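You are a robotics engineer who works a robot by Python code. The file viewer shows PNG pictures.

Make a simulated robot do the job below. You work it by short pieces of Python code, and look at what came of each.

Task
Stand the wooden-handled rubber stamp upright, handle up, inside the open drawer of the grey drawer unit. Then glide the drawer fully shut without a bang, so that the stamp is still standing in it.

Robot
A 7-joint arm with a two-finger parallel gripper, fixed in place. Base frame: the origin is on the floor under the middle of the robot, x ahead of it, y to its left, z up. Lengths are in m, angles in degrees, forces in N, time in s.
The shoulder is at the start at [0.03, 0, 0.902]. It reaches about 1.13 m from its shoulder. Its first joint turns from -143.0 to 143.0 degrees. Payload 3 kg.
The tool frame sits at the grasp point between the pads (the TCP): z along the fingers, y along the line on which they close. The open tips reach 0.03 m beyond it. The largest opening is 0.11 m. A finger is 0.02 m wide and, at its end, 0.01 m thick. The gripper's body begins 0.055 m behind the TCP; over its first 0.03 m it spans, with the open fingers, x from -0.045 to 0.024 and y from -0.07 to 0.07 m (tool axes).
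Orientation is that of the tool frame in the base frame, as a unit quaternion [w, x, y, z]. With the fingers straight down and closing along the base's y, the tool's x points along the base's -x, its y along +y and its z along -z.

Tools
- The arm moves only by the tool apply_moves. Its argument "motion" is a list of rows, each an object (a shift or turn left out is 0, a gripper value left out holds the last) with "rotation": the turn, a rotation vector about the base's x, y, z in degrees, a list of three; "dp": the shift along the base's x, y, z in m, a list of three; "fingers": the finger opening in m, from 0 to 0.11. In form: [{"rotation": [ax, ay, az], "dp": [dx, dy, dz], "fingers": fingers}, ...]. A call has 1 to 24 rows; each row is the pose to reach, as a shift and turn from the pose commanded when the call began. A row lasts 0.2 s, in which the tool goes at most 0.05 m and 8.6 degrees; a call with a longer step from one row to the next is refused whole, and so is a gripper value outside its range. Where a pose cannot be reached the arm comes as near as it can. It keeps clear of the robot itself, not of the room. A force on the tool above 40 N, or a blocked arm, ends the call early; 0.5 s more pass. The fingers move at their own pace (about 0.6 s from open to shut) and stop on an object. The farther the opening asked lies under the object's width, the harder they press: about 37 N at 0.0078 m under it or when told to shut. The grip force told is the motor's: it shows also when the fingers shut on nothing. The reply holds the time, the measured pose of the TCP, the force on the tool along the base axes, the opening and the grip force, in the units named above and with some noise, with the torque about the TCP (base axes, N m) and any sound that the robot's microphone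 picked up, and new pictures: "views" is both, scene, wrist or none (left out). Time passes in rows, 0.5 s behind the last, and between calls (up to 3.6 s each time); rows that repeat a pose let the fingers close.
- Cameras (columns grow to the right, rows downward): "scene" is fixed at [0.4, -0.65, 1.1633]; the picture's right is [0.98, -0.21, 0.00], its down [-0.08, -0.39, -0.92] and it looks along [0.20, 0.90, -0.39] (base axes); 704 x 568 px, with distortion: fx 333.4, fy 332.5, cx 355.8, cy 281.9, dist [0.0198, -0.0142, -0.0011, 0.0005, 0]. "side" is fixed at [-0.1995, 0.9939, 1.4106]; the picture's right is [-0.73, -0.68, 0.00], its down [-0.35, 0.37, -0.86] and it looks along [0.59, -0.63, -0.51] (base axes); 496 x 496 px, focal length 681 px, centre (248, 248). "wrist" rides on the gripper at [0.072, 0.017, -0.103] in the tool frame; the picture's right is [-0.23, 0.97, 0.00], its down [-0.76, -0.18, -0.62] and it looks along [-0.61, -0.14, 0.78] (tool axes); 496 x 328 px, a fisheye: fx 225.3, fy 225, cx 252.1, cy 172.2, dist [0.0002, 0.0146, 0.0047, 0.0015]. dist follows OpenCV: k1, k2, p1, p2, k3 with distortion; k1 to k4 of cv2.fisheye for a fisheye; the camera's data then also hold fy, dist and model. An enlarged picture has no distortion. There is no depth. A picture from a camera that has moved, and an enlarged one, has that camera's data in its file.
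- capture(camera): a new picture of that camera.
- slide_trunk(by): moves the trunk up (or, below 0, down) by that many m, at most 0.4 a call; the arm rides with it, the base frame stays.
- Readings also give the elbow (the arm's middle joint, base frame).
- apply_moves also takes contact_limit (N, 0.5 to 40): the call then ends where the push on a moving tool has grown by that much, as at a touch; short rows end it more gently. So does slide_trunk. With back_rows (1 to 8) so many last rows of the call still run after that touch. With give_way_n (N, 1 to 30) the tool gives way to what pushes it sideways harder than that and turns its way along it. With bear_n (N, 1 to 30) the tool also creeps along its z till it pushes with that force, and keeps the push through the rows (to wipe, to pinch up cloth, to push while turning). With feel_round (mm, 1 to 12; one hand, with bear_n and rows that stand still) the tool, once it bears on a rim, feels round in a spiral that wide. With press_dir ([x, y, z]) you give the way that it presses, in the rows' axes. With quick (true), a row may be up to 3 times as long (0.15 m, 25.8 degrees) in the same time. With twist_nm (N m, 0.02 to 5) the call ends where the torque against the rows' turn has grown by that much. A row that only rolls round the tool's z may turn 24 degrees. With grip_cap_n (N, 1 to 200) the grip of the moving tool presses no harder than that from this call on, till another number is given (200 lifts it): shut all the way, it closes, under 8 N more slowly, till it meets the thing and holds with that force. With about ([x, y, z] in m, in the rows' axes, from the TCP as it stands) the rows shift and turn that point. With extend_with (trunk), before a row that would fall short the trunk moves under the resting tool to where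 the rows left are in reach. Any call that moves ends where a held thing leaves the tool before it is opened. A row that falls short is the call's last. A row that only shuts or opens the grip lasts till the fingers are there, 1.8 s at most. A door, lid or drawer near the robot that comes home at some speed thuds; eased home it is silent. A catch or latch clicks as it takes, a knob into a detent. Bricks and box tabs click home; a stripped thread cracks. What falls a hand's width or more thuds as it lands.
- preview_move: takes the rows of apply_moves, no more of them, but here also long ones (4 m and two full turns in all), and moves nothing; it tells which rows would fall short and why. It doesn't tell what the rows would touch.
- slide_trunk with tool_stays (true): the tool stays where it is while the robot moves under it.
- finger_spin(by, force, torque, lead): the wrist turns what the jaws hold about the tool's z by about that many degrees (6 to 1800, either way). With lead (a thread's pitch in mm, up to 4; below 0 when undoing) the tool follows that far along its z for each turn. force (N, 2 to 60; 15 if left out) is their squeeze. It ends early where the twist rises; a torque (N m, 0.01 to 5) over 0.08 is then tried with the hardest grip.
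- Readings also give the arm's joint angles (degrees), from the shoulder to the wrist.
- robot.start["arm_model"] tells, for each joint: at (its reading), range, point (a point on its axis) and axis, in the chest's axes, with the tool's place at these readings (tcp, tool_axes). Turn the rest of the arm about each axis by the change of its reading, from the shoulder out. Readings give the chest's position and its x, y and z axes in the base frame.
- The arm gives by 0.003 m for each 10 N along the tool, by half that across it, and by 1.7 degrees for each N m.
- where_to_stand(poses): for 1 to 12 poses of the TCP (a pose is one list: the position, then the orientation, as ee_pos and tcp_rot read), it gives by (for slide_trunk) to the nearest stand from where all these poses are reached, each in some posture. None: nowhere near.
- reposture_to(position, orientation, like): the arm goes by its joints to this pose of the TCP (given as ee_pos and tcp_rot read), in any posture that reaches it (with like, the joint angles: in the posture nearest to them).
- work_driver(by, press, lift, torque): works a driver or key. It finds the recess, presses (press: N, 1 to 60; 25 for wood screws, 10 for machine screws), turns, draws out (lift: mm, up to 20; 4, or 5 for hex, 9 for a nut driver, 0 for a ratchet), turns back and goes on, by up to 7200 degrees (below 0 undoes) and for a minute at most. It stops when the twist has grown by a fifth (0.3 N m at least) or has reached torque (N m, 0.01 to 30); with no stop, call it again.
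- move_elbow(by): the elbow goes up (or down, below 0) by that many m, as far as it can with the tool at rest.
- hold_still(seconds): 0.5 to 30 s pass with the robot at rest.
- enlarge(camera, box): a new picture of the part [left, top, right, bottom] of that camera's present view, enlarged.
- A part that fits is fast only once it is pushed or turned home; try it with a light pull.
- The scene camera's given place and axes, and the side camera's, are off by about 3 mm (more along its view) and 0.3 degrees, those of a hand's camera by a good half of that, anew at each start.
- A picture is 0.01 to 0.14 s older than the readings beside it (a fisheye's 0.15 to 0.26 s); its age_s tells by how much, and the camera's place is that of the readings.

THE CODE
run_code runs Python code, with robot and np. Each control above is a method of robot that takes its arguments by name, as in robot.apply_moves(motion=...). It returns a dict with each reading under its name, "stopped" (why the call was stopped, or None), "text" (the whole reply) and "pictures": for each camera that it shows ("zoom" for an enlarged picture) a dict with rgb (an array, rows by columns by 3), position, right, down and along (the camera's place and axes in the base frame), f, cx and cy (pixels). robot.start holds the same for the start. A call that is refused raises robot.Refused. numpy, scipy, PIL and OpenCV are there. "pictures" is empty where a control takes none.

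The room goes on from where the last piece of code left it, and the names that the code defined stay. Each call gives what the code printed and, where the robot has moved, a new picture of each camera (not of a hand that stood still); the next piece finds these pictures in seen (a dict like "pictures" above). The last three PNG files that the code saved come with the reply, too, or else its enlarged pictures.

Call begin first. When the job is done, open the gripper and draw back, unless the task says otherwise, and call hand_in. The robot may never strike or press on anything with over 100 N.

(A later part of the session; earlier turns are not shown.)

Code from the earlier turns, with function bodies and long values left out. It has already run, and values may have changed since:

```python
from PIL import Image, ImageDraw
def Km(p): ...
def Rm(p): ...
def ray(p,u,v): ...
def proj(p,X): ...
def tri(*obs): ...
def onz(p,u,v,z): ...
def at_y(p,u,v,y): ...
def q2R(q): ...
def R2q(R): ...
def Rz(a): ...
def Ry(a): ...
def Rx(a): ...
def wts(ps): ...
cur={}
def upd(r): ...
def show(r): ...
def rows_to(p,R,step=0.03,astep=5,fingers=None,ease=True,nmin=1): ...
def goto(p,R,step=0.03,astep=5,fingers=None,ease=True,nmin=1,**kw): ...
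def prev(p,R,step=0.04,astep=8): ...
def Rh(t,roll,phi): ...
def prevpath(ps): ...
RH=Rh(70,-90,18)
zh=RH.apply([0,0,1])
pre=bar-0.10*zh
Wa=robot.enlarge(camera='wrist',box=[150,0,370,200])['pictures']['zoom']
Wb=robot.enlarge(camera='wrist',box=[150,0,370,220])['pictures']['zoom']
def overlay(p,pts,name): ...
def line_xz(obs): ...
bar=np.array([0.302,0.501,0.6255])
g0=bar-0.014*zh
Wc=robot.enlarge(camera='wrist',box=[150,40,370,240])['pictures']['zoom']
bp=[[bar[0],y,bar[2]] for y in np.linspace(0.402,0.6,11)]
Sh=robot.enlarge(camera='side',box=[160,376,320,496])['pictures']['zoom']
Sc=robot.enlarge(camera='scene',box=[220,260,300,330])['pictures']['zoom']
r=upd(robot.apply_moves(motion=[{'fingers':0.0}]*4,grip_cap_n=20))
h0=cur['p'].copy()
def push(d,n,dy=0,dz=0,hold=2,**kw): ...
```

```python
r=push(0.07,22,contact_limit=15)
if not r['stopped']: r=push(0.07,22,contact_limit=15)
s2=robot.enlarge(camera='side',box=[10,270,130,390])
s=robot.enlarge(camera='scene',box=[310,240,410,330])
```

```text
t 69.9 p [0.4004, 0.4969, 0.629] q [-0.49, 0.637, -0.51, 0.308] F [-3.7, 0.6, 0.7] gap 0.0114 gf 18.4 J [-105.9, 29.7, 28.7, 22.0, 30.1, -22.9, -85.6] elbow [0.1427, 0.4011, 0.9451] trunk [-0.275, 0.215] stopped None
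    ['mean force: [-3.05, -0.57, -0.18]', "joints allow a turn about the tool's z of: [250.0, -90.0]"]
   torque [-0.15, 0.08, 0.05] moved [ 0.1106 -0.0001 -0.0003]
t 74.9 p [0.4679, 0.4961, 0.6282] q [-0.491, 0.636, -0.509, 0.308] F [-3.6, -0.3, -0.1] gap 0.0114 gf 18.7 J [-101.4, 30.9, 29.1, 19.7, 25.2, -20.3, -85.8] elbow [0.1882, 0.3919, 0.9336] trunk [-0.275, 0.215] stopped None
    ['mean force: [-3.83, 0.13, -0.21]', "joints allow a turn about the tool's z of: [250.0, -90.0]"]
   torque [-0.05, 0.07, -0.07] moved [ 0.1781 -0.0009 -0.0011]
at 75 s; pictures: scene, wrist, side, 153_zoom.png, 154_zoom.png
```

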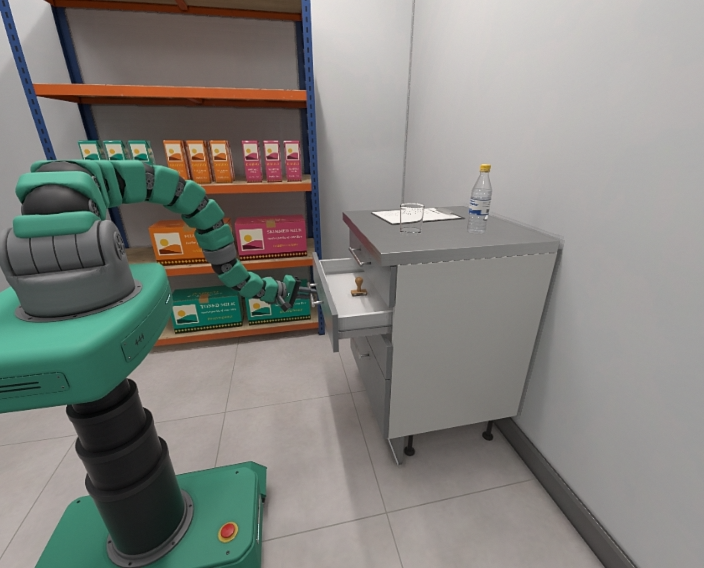

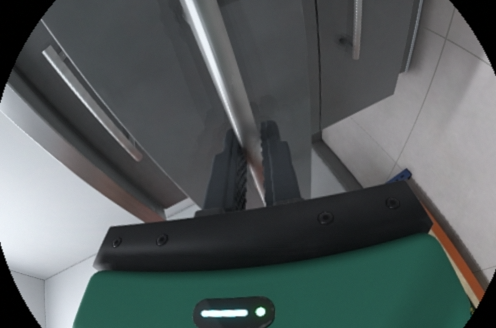

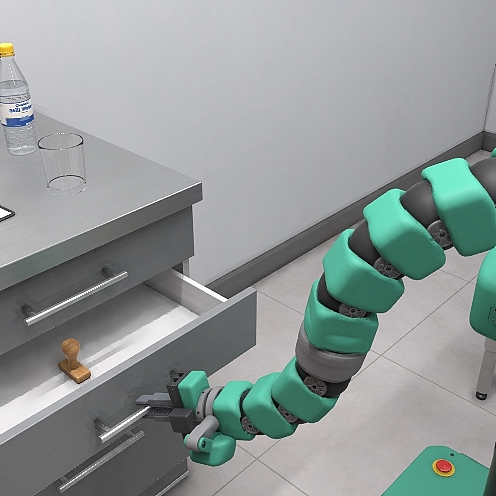

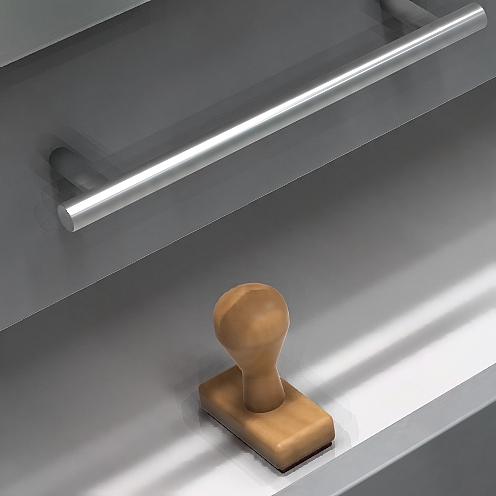

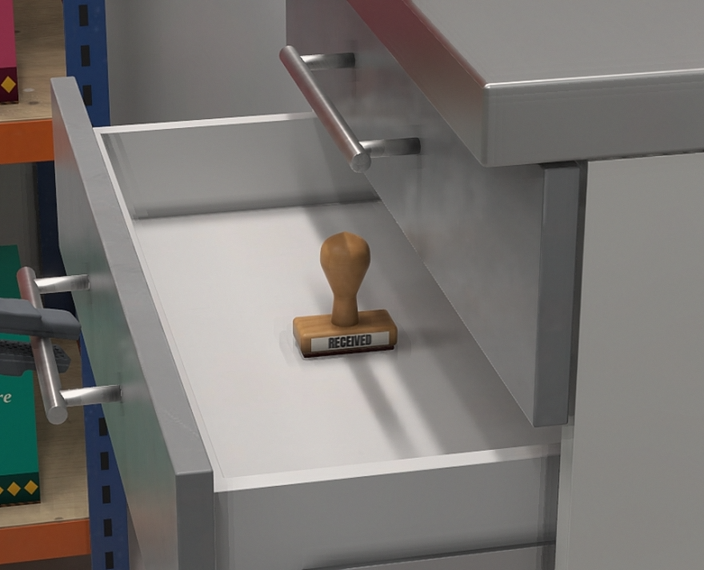

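```python
r=push(0.05,20,contact_limit=10)
s2=robot.enlarge(camera='side',box=[10,270,130,390])
s=robot.enlarge(camera='scene',box=[320,240,410,330])
if not r['stopped']: r=push(0.035,16,contact_limit=10)
s=robot.enlarge(camera='scene',box=[320,240,410,330])
```

```text
t 79.5 p [0.5179, 0.4962, 0.6274] q [-0.492, 0.636, -0.509, 0.308] F [-3.8, 4.8, 0.6] gap 0.0114 gf 18.8 J [-98.7, 32.1, 28.8, 17.5, 23.4, -17.9, -85.0] elbow [0.214, 0.3875, 0.9223] trunk [-0.275, 0.215] stopped None
    ['mean force: [-4.28, 5.01, -0.05]', "joints allow a turn about the tool's z of: [250.0, -90.0]"]
   torque [-0.05, 0.02, 0.01] moved [ 0.2281 -0.0008 -0.0019]
t 83.3 p [0.5554, 0.496, 0.6285] q [-0.491, 0.635, -0.51, 0.309] F [-4.2, 1.8, 0.5] gap 0.0114 gf 18.6 J [-93.6, 32.6, 27.1, 16.4, 22.5, -16.7, -85.2] elbow [0.2406, 0.382, 0.9205] trunk [-0.275, 0.215] stopped None
    ['mean force: [-4.5, 1.56, -0.27]', "joints allow a turn about the tool's z of: [260.0, -90.0]"]
   torque [0.14, 0.03, 0.02] moved [ 0.2656 -0.001  -0.0008]
at 83 s; pictures: scene, wrist, side, 157_zoom.png, 158_zoom.png, 160_zoom.png
```

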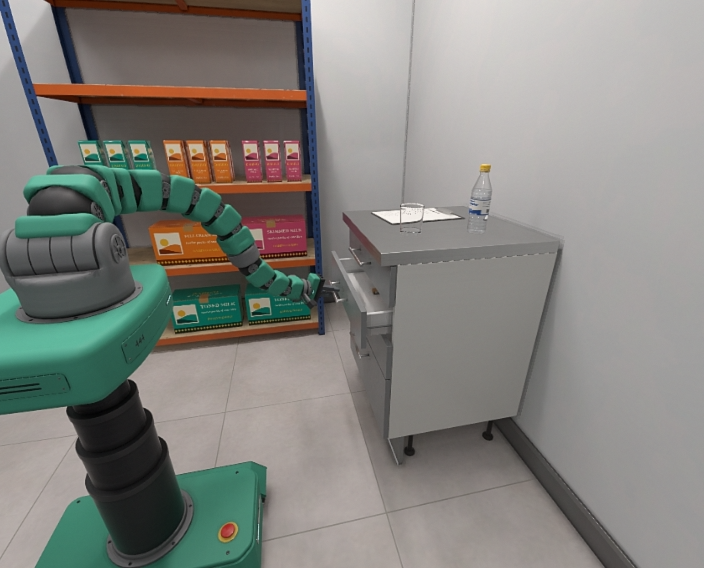

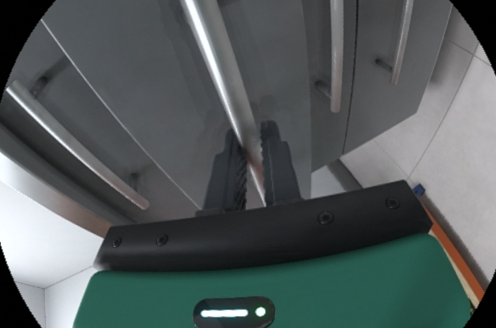

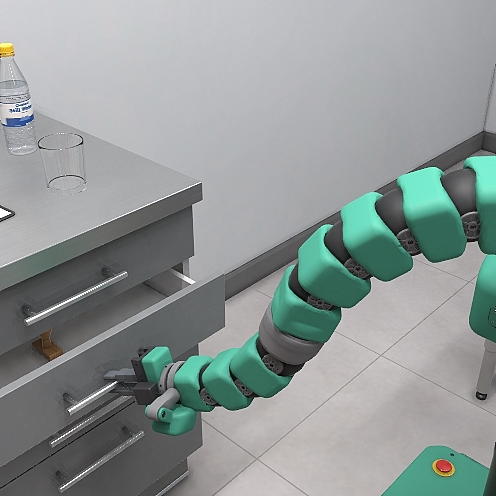

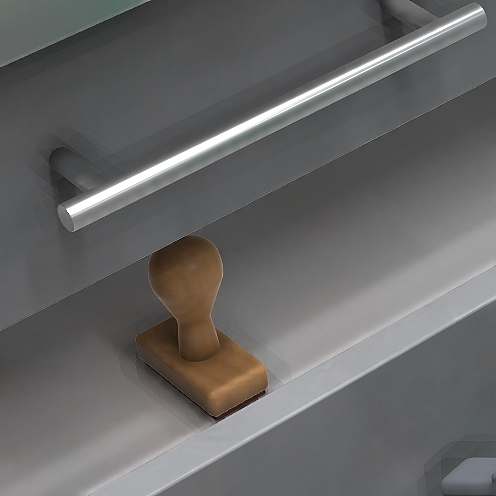

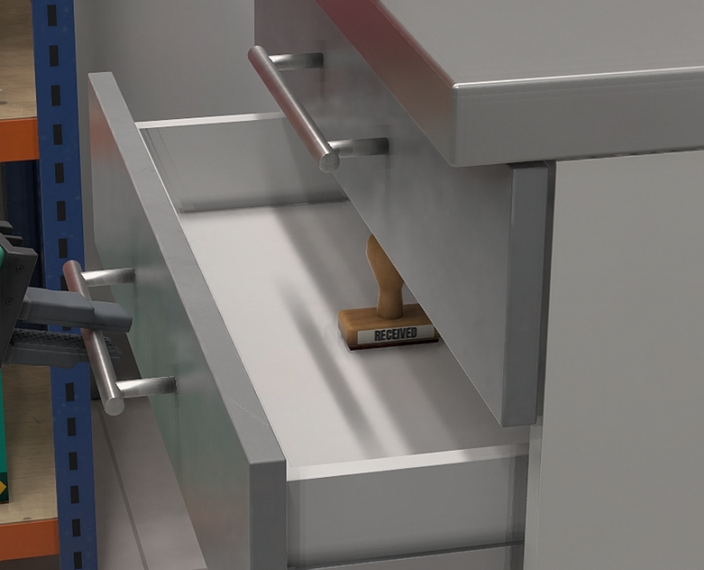

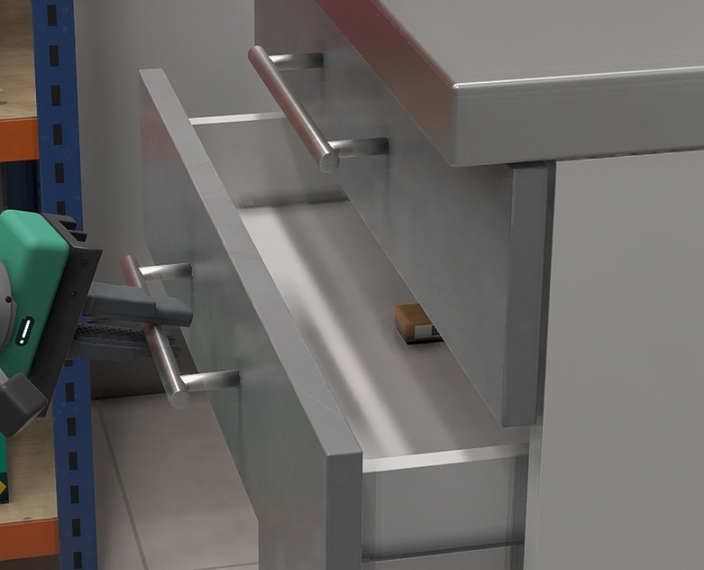

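```python
print(robot.preview_move(motion=[{'dp':[d,0,0]} for d in (0.02,0.04,0.06,0.08,0.09,0.1)])['text'])
r=push(0.03,16,contact_limit=8)
s2=robot.enlarge(camera='side',box=[0,280,120,400])
if not r['stopped']: r=push(0.03,20,contact_limit=8)
s=robot.enlarge(camera='scene',box=[320,240,410,350]); Sn=s['pictures']['zoom']
s3=robot.enlarge(camera='side',box=[140,220,240,340])
```

```text
every row is in reach
t 86.2 p [0.5744, 0.4962, 0.6285] q [-0.49, 0.636, -0.509, 0.31] F [3.5, 3.4, -0.3] gap 0.0114 gf 18.4 J [-92.6, 32.8, 27.1, 15.5, 22.0, -15.7, -85.6] elbow [0.2506, 0.3801, 0.9136] trunk [-0.271, 0.219] stopped stopped in row 12: the force on the tool changed by as much as was asked; the commanded pose now lies on the row's line, as far along as the tool got
    ["joints allow a turn about the tool's z of: [260.0, -90.0]", "stopped in row 12: the force on the tool changed by as much as was asked; the commanded pose now lies on the row's line, as far along as the tool got"]
   torque [-0.05, -0.07, -0.04] moved [ 0.2846 -0.0008 -0.0008]
at 86 s; pictures: scene, wrist, side, 164_zoom.png, 165_zoom.png, 166_zoom.png
```

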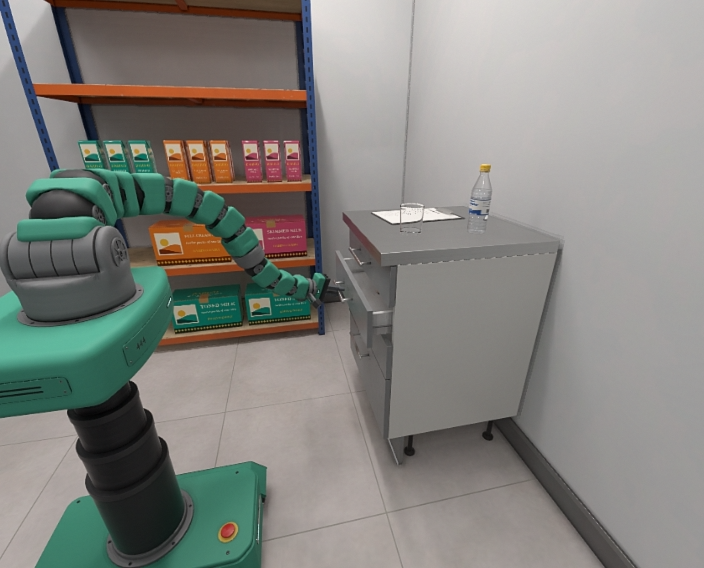

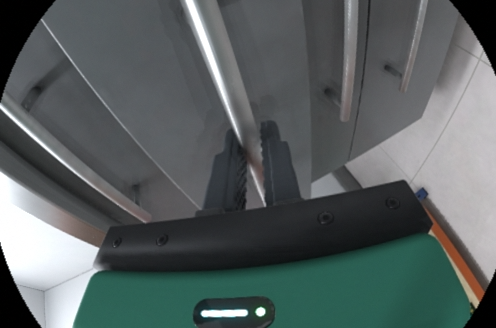

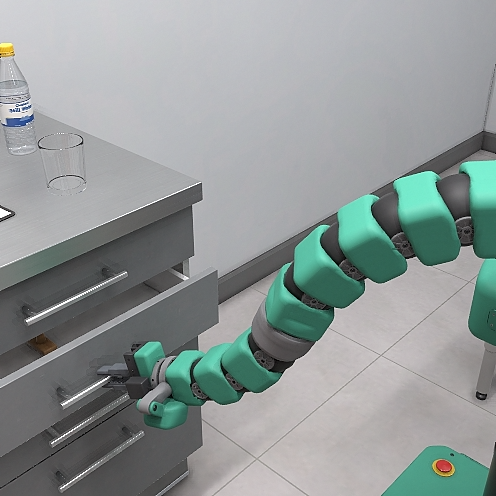

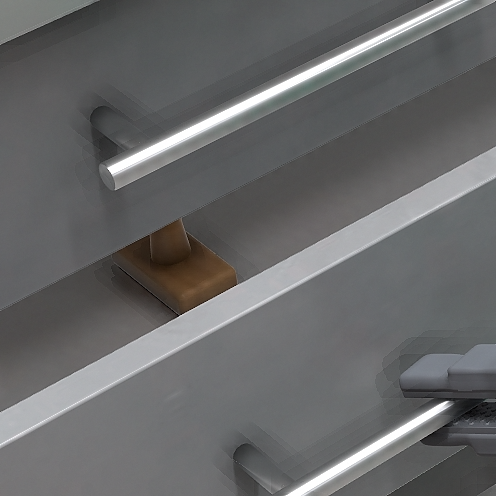

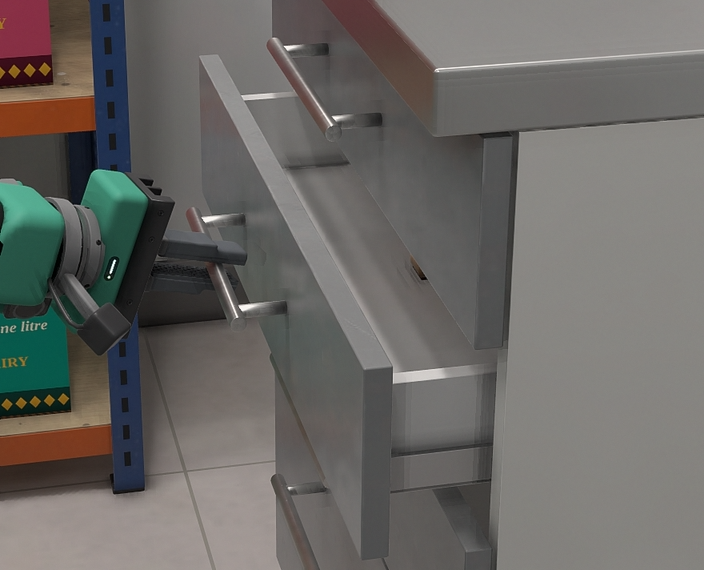

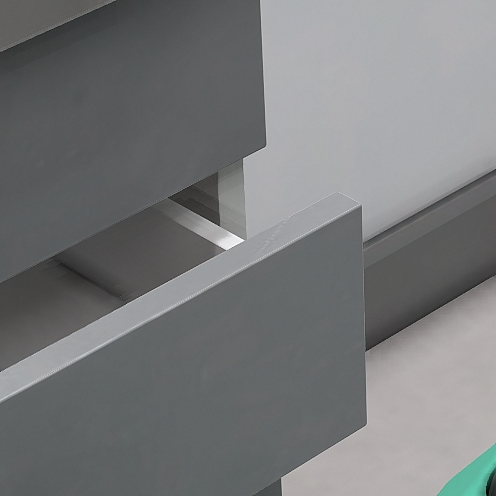

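```python
r=upd(robot.hold_still(seconds=1.0)); show(r)
r=push(0.006,8,hold=3,contact_limit=15)
```

```text
t 87.2 p [0.5743, 0.4962, 0.6285] q [-0.49, 0.636, -0.509, 0.31] F [4.5, 2.7, -0.7] gap 0.0114 gf 18.2 J [-92.5, 32.8, 27.1, 15.5, 22.0, -15.7, -85.5] elbow [0.2506, 0.3801, 0.9136] trunk [-0.267, 0.223] stopped None
    ['mean force: [3.93, 1.17, 0.53]']
t 89.5 p [0.5788, 0.4963, 0.6279] q [-0.491, 0.636, -0.509, 0.308] F [-3.7, -0.4, -0.9] gap 0.0114 gf 18.8 J [-92.2, 33.0, 27.1, 15.3, 21.7, -15.5, -85.3] elbow [0.2517, 0.3754, 0.9111] trunk [-0.267, 0.223] stopped None
    ['mean force: [-3.39, 0.29, -0.21]', "joints allow a turn about the tool's z of: [260.0, -90.0]"]
   torque [-0.07, 0.01, -0.01] moved [ 0.289  -0.0007 -0.0014]
at 90 s; pictures: scene, wrist, side
```

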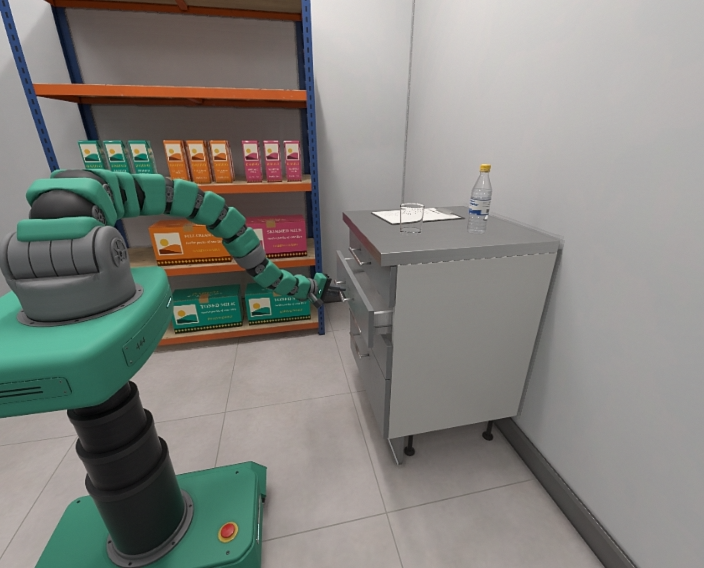

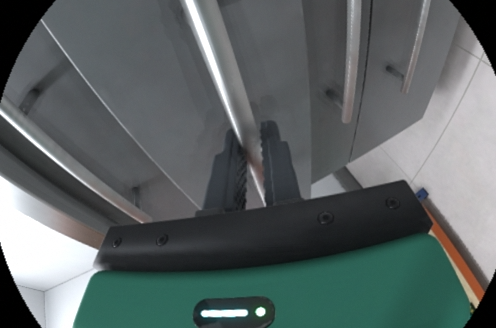

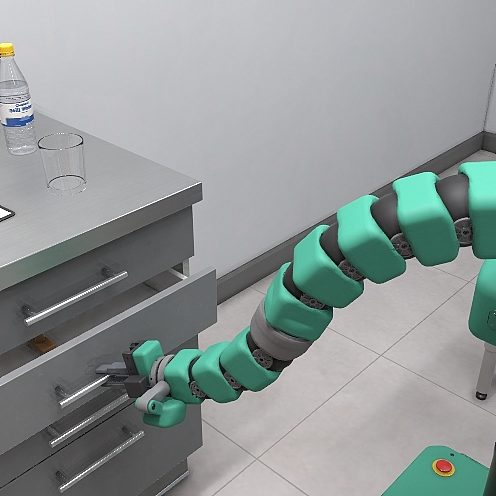

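```python
keep_p=cur['p'].copy()
r=upd(robot.apply_moves(motion=[{'fingers':g_} for g_ in (0.018,0.028,0.04,0.04)])); show(r)
keep_p=cur['p'].copy()
goto(keep_p-0.035*zh,RH,step=0.008)
r=upd(robot.slide_trunk(by=-0.09,tool_stays=True)); show(r)
print(prevpath([(keep_p+[d,0,0],RH) for d in (0,0.02,0.04,0.06,0.08)]))
goto(keep_p,RH,step=0.008,contact_limit=4)
Wc=robot.enlarge(camera='wrist',box=[150,40,370,240])['pictures']['zoom']
s2=robot.enlarge(camera='side',box=[0,280,120,400])
```

```text
t 91.0 p [0.5794, 0.4959, 0.629] q [-0.491, 0.636, -0.508, 0.31] F [-0.4, -1.0, 0.3] gap 0.0397 gf 0.1 J [-92.2, 33.0, 27.0, 15.3, 21.9, -15.5, -85.4] elbow [0.2517, 0.3754, 0.9111] trunk [-0.267, 0.223] stopped None
    ['mean force: [-0.78, -0.11, -0.24]', "joints allow a turn about the tool's z of: [260.0, -90.0]"]
t 92.8 p [0.5495, 0.4846, 0.6408] q [-0.491, 0.636, -0.508, 0.31] F [0.4, 0.0, 0.2] gap 0.0397 gf 0.1 J [-92.7, 30.6, 28.9, 18.2, 17.7, -18.4, -87.2] elbow [0.2519, 0.3666, 0.9374] trunk [-0.267, 0.223] stopped None
    ["joints allow a turn about the tool's z of: [260.0, -90.0]"]
t 94.8 p [0.5493, 0.4844, 0.641] q [-0.491, 0.636, -0.508, 0.31] F [0.1, -0.5, -0.2] gap 0.0397 gf 0.0 J [-91.7, 23.8, 36.1, 20.8, 7.9, -19.9, -103.8] elbow [0.2821, 0.3207, 0.9316] trunk [-0.177, 0.313] stopped None
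every row is in reach
t 96.9 p [0.5782, 0.4968, 0.6303] q [-0.491, 0.636, -0.508, 0.31] F [0.8, 0.0, 0.0] gap 0.0397 gf 0.2 J [-86.0, 25.8, 29.5, 19.6, 13.9, -18.4, -99.2] elbow [0.2897, 0.3481, 0.9185] trunk [-0.177, 0.313] stopped None
    ["joints allow a turn about the tool's z of: [270.0, -80.0]"]
at 97 s; pictures: scene, wrist, side, 176_zoom.png, 177_zoom.png
```

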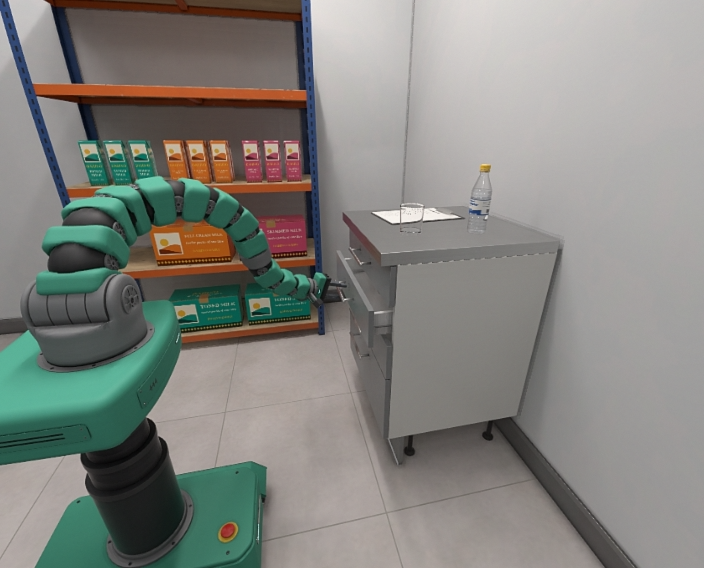

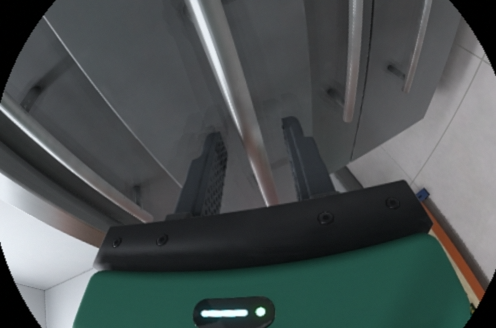

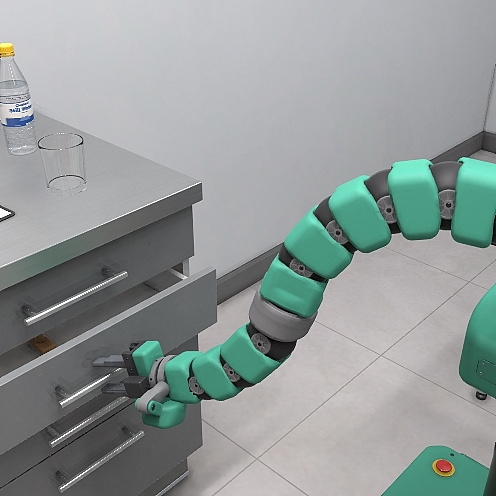

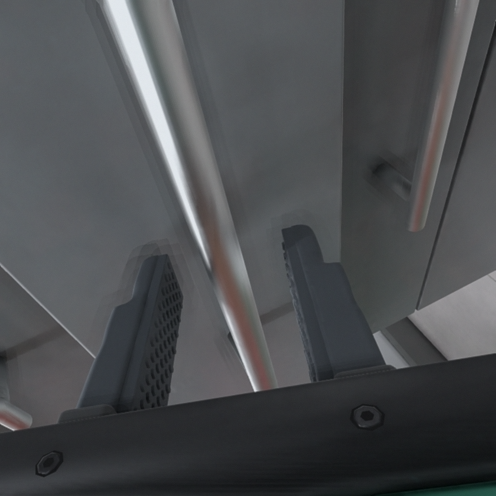

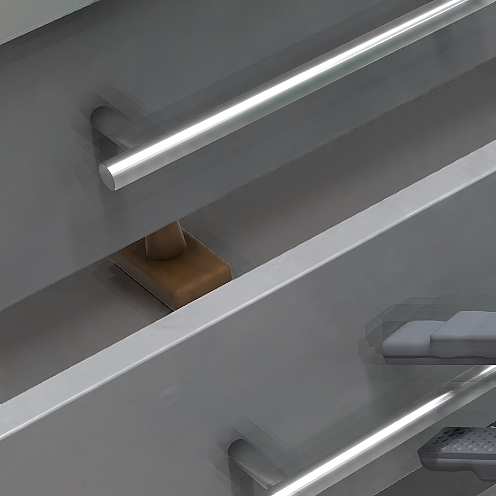

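```python
r=upd(robot.apply_moves(motion=[{'dp':[0.0005,0,-0.0005],'fingers':g_} for g_ in (0.03,0.022,0.022)])); show(r)
r=upd(robot.apply_moves(motion=[{'fingers':0.0}]*4,grip_cap_n=20)); show(r)
r=push(0.022,16,contact_limit=14)
s2=robot.enlarge(camera='side',box=[0,290,100,390])
if not r['stopped']: r=push(0.022,18,contact_limit=10)
s2=robot.enlarge(camera='side',box=[0,290,100,390])
s=robot.enlarge(camera='scene',box=[320,240,410,350]); Sn=s['pictures']['zoom']
```

```text
t 98.1 p [0.5786, 0.4977, 0.6291] q [-0.491, 0.636, -0.509, 0.309] F [0.4, -0.3, -0.6] gap 0.0219 gf 0.1 J [-86.0, 25.8, 29.5, 19.6, 13.9, -18.4, -99.0] elbow [0.2897, 0.3481, 0.9185] trunk [-0.177, 0.313] stopped None
    ['mean force: [0.44, -0.18, 0.02]', "joints allow a turn about the tool's z of: [270.0, -70.0]"]
t 99.7 p [0.5789, 0.4973, 0.6292] q [-0.49, 0.635, -0.509, 0.313] F [2.1, -0.9, 2.6] gap 0.012 gf 18.6 J [-86.1, 25.9, 29.4, 19.5, 14.7, -18.4, -99.3] elbow [0.29, 0.3479, 0.923] trunk [-0.177, 0.313] stopped None
    ['mean force: [1.27, -0.35, 2.11]', "joints allow a turn about the tool's z of: [270.0, -70.0]"]
t 103.5 p [0.6004, 0.4956, 0.627] q [-0.491, 0.635, -0.509, 0.311] F [-5.1, 0.1, 3.8] gap 0.012 gf 18.4 J [-85.3, 26.7, 28.8, 18.3, 14.7, -17.0, -98.1] elbow [0.297, 0.3513, 0.9142] trunk [-0.177, 0.313] stopped None
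    ['mean force: [-4.73, 0.17, 3.05]', "joints allow a turn about the tool's z of: [270.0, -70.0]"]
   torque [-0.12, -0.01, -0.06] moved [ 0.3106 -0.0014 -0.0023]
t 107.7 p [0.621, 0.4975, 0.6285] q [-0.49, 0.635, -0.509, 0.311] F [-3.4, 1.4, 2.2] gap 0.012 gf 18.4 J [-84.3, 27.5, 28.2, 17.0, 14.9, -15.6, -97.0] elbow [0.305, 0.351, 0.908] trunk [-0.177, 0.313] stopped None
    ['mean force: [-4.14, 2.21, 2.12]', "joints allow a turn about the tool's z of: [260.0, -80.0]"]
   torque [0.29, -0.06, -0.05] moved [ 0.3312  0.0005 -0.0008]
at 108 s; pictures: scene, wrist, side, 182_zoom.png, 184_zoom.png, 185_zoom.png
```

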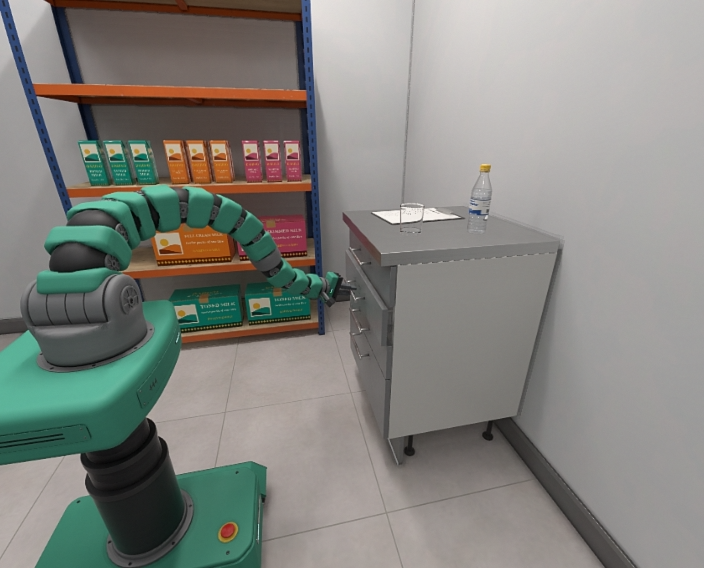

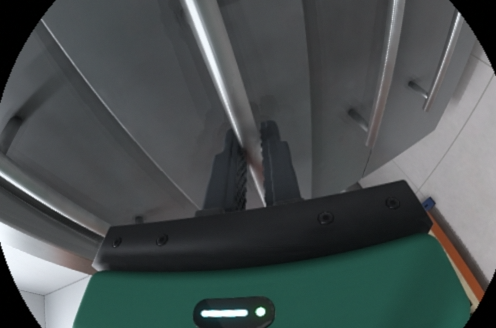

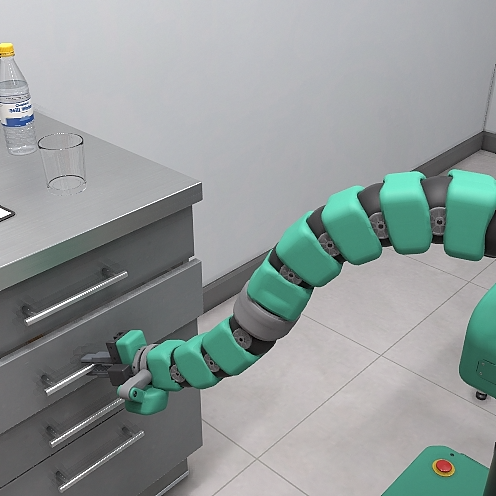

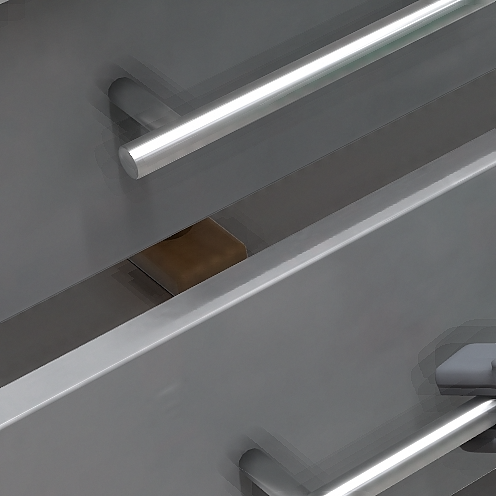

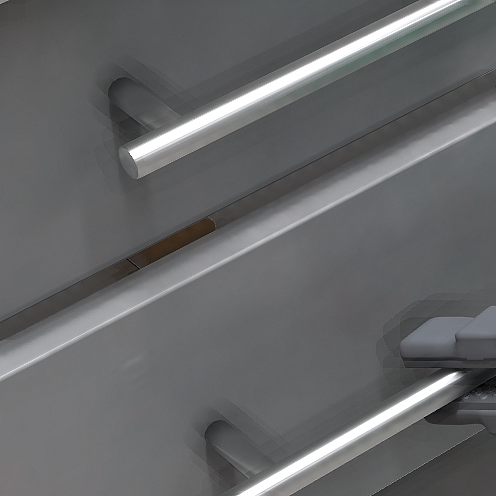

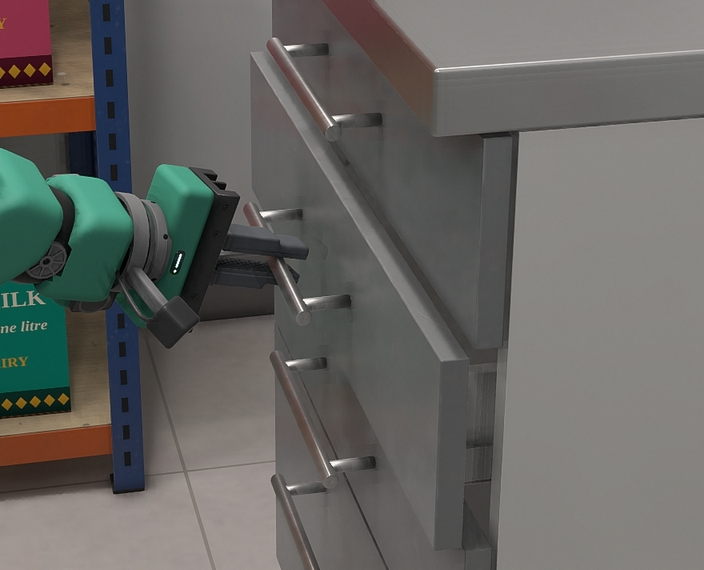

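```python
r=upd(robot.apply_moves(motion=[{'dp':[0.001*i,0,0]} for i in range(1,25)],contact_limit=8)); show(r); print(cur['p']-h0)
r=upd(robot.hold_still(seconds=1.0)); show(r)
s=robot.enlarge(camera='scene',box=[365,280,425,370])
s3=robot.enlarge(camera='side',box=[130,220,230,350])
```

```text
t 112.8 p [0.6422, 0.4968, 0.6272] q [-0.49, 0.635, -0.509, 0.312] F [-2.5, -0.7, 3.0] gap 0.012 gf 18.6 J [-83.3, 28.4, 27.4, 15.8, 15.6, -14.3, -95.9] elbow [0.3144, 0.3512, 0.8976] trunk [-0.178, 0.312] stopped stopped in row 23: the force on the tool changed by as much as was asked; the commanded pose now lies on the row's line, as far along as the tool got
    ["joints allow a turn about the tool's z of: [270.0, -80.0]", 'heard: click', "stopped in row 23: the force on the tool changed by as much as was asked; the commanded pose now lies on the row's line, as far along as the tool got"]
[ 0.3524 -0.0002 -0.0021]
t 113.8 p [0.6422, 0.4968, 0.6273] q [-0.49, 0.635, -0.51, 0.311] F [-0.1, 0.6, -0.2] gap 0.012 gf 18.8 J [-83.3, 28.3, 27.5, 15.8, 15.6, -14.3, -96.0] elbow [0.3107, 0.3538, 0.899] trunk [-0.178, 0.312] stopped None
    ['mean force: [-0.58, 0.47, 1.57]']
at 114 s; pictures: scene, wrist, side, 189_zoom.png, 190_zoom.png
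```

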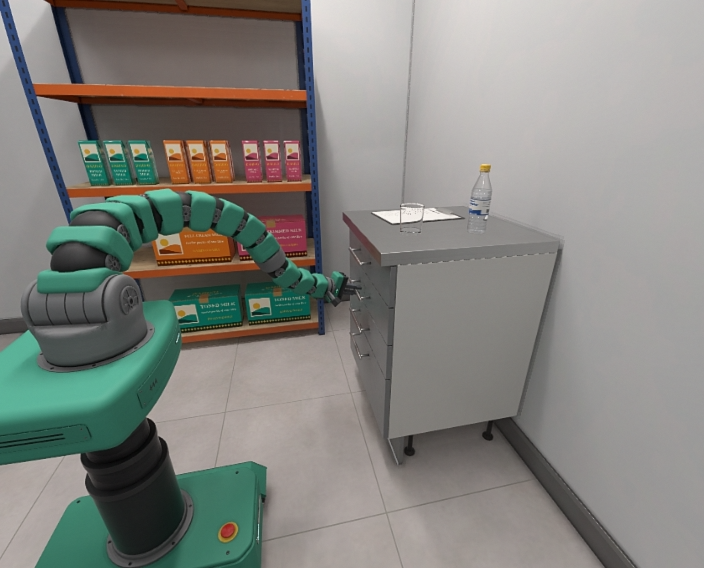

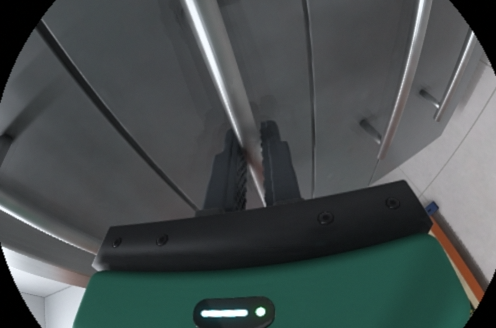

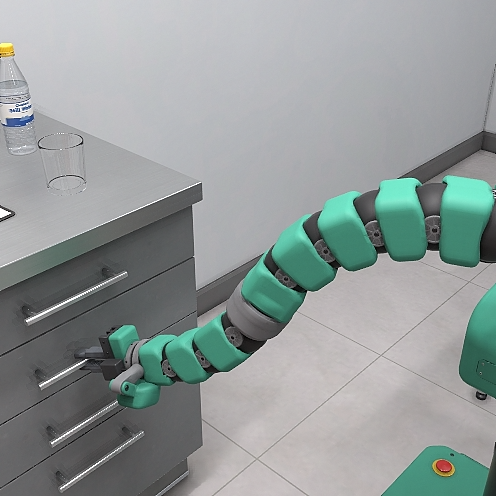

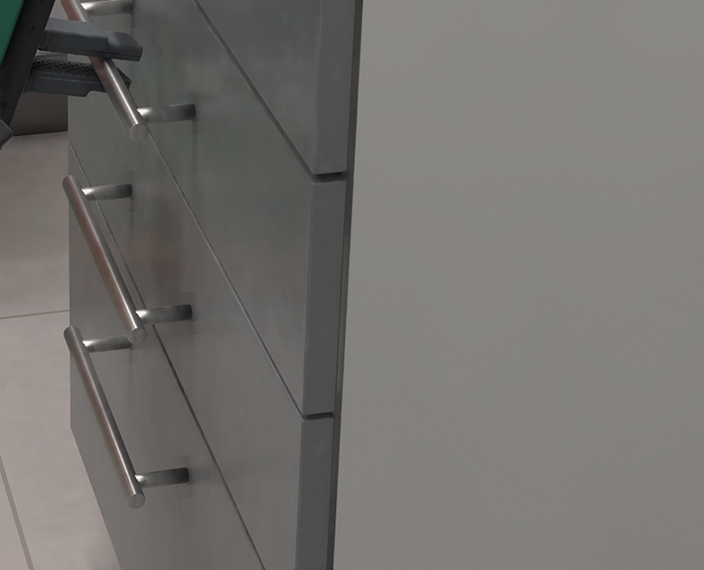

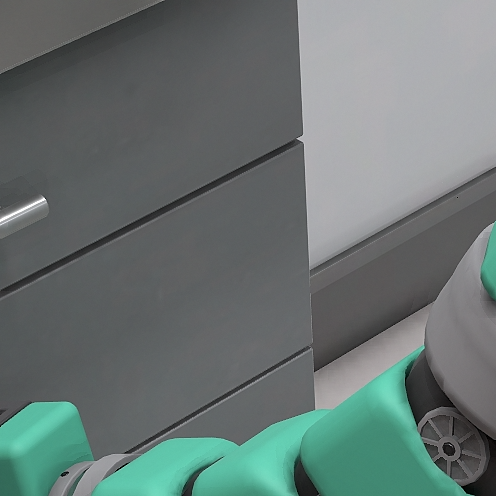

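```python
p_before=cur['p'].copy()
r=upd(robot.apply_moves(motion=[{'dp':[0.0004*i,0,0]} for i in range(1,7)]+[{'dp':[0.0024,0,0]}]*3,contact_limit=12)); show(r); print(cur['p']-p_before)
r=upd(robot.apply_moves(motion=[{'dp':[-0.001,0,0]},{'dp':[-0.0015,0,0]}]+[{'dp':[-0.0015,0,0],'fingers':g_} for g_ in (0.018,0.028,0.045,0.045)])); show(r)
goto(cur['p']-0.06*zh,RH,step=0.008)
goto(cur['p']+[-0.13,0,0.06],RH,step=0.02,fingers=0.11)
s=robot.enlarge(camera='scene',box=[335,240,425,380])
s3=robot.enlarge(camera='side',box=[0,230,230,460])
fin=robot.enlarge(camera='scene',box=[335,150,575,290])['pictures']['zoom']
```

```text
t 115.7 p [0.6424, 0.4968, 0.6272] q [-0.49, 0.635, -0.51, 0.311] F [-7.6, -1.0, 0.9] gap 0.012 gf 18.4 J [-83.2, 28.3, 27.4, 15.8, 15.5, -14.2, -95.9] elbow [0.3124, 0.3498, 0.9024] trunk [-0.178, 0.312] stopped None
    ['mean force: [-5.09, 0.02, 0.36]', "joints allow a turn about the tool's z of: [260.0, -80.0]"]
[ 0.0002  0.     -0.0001]
t 117.6 p [0.6417, 0.4972, 0.6274] q [-0.49, 0.635, -0.51, 0.311] F [-0.6, 0.0, 0.3] gap 0.0449 gf 0.0 J [-83.2, 28.3, 27.4, 15.8, 15.4, -14.3, -95.9] elbow [0.3124, 0.3498, 0.9024] trunk [-0.178, 0.312] stopped None
    ['mean force: [0.0, -0.03, 0.01]', "joints allow a turn about the tool's z of: [260.0, -80.0]"]
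t 120.3 p [0.5895, 0.4776, 0.6478] q [-0.493, 0.633, -0.51, 0.309] F [0.9, 0.5, -0.7] gap 0.0449 gf 0.0 J [-78.4, 24.0, 27.8, 21.7, 11.0, -20.0, -101.3] elbow [0.3146, 0.3208, 0.9415] trunk [-0.178, 0.312] stopped None
    ["joints allow a turn about the tool's z of: [270.0, -80.0]"]
t 123.0 p [0.4584, 0.4774, 0.7079] q [-0.49, 0.637, -0.509, 0.308] F [0.0, -1.1, 0.2] gap 0.1099 gf 0.0 J [-76.7, 18.0, 26.8, 30.1, 17.4, -28.2, -110.0] elbow [0.2772, 0.3077, 1.0061] trunk [-0.178, 0.312] stopped None
    ["joints allow a turn about the tool's z of: [290.0, -90.0]"]
at 123 s; pictures: scene, wrist, side, 196_zoom.png, 197_zoom.png, 198_zoom.png
```

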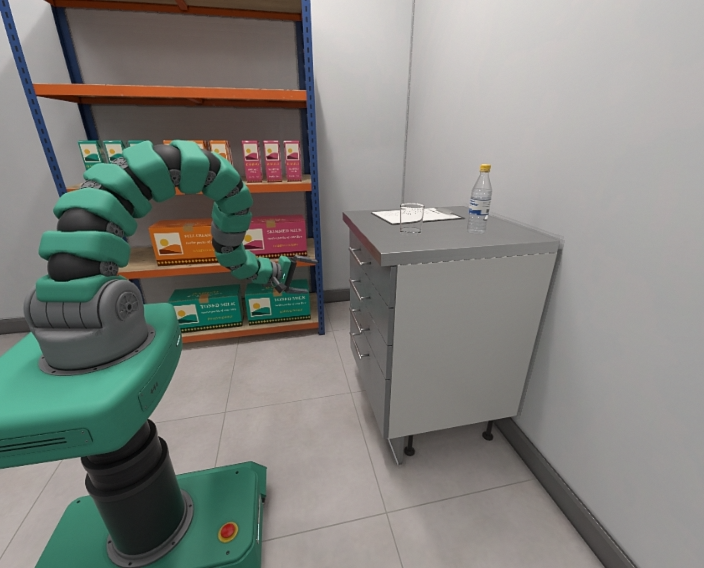

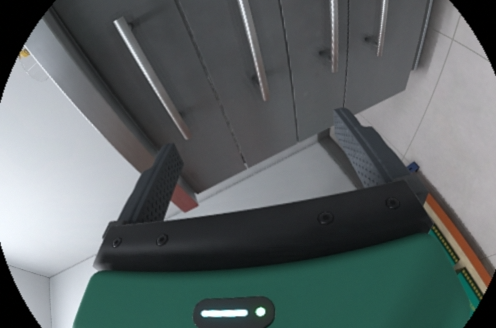

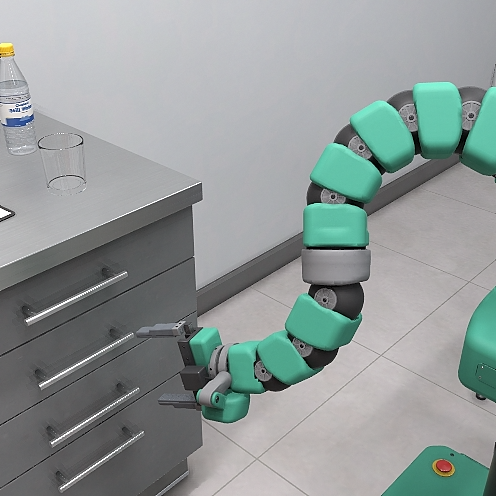

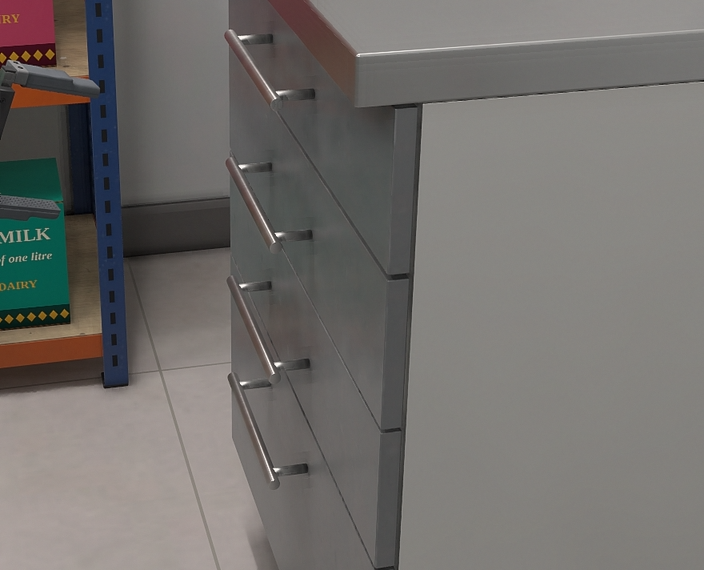

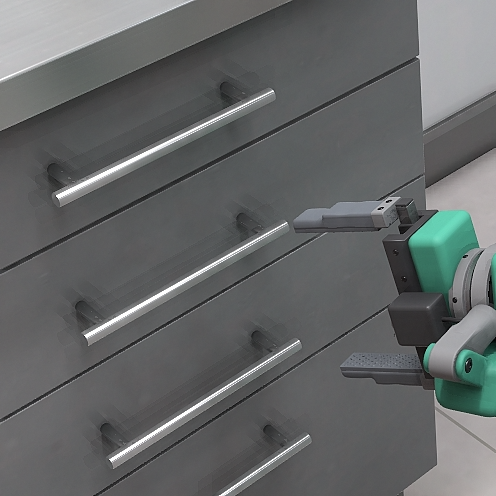

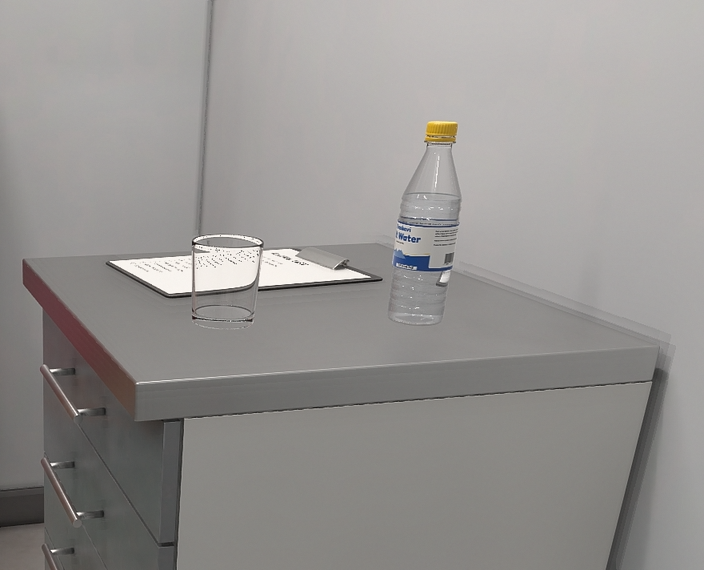

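Request:
hand_in()

```text
Handed in.
```

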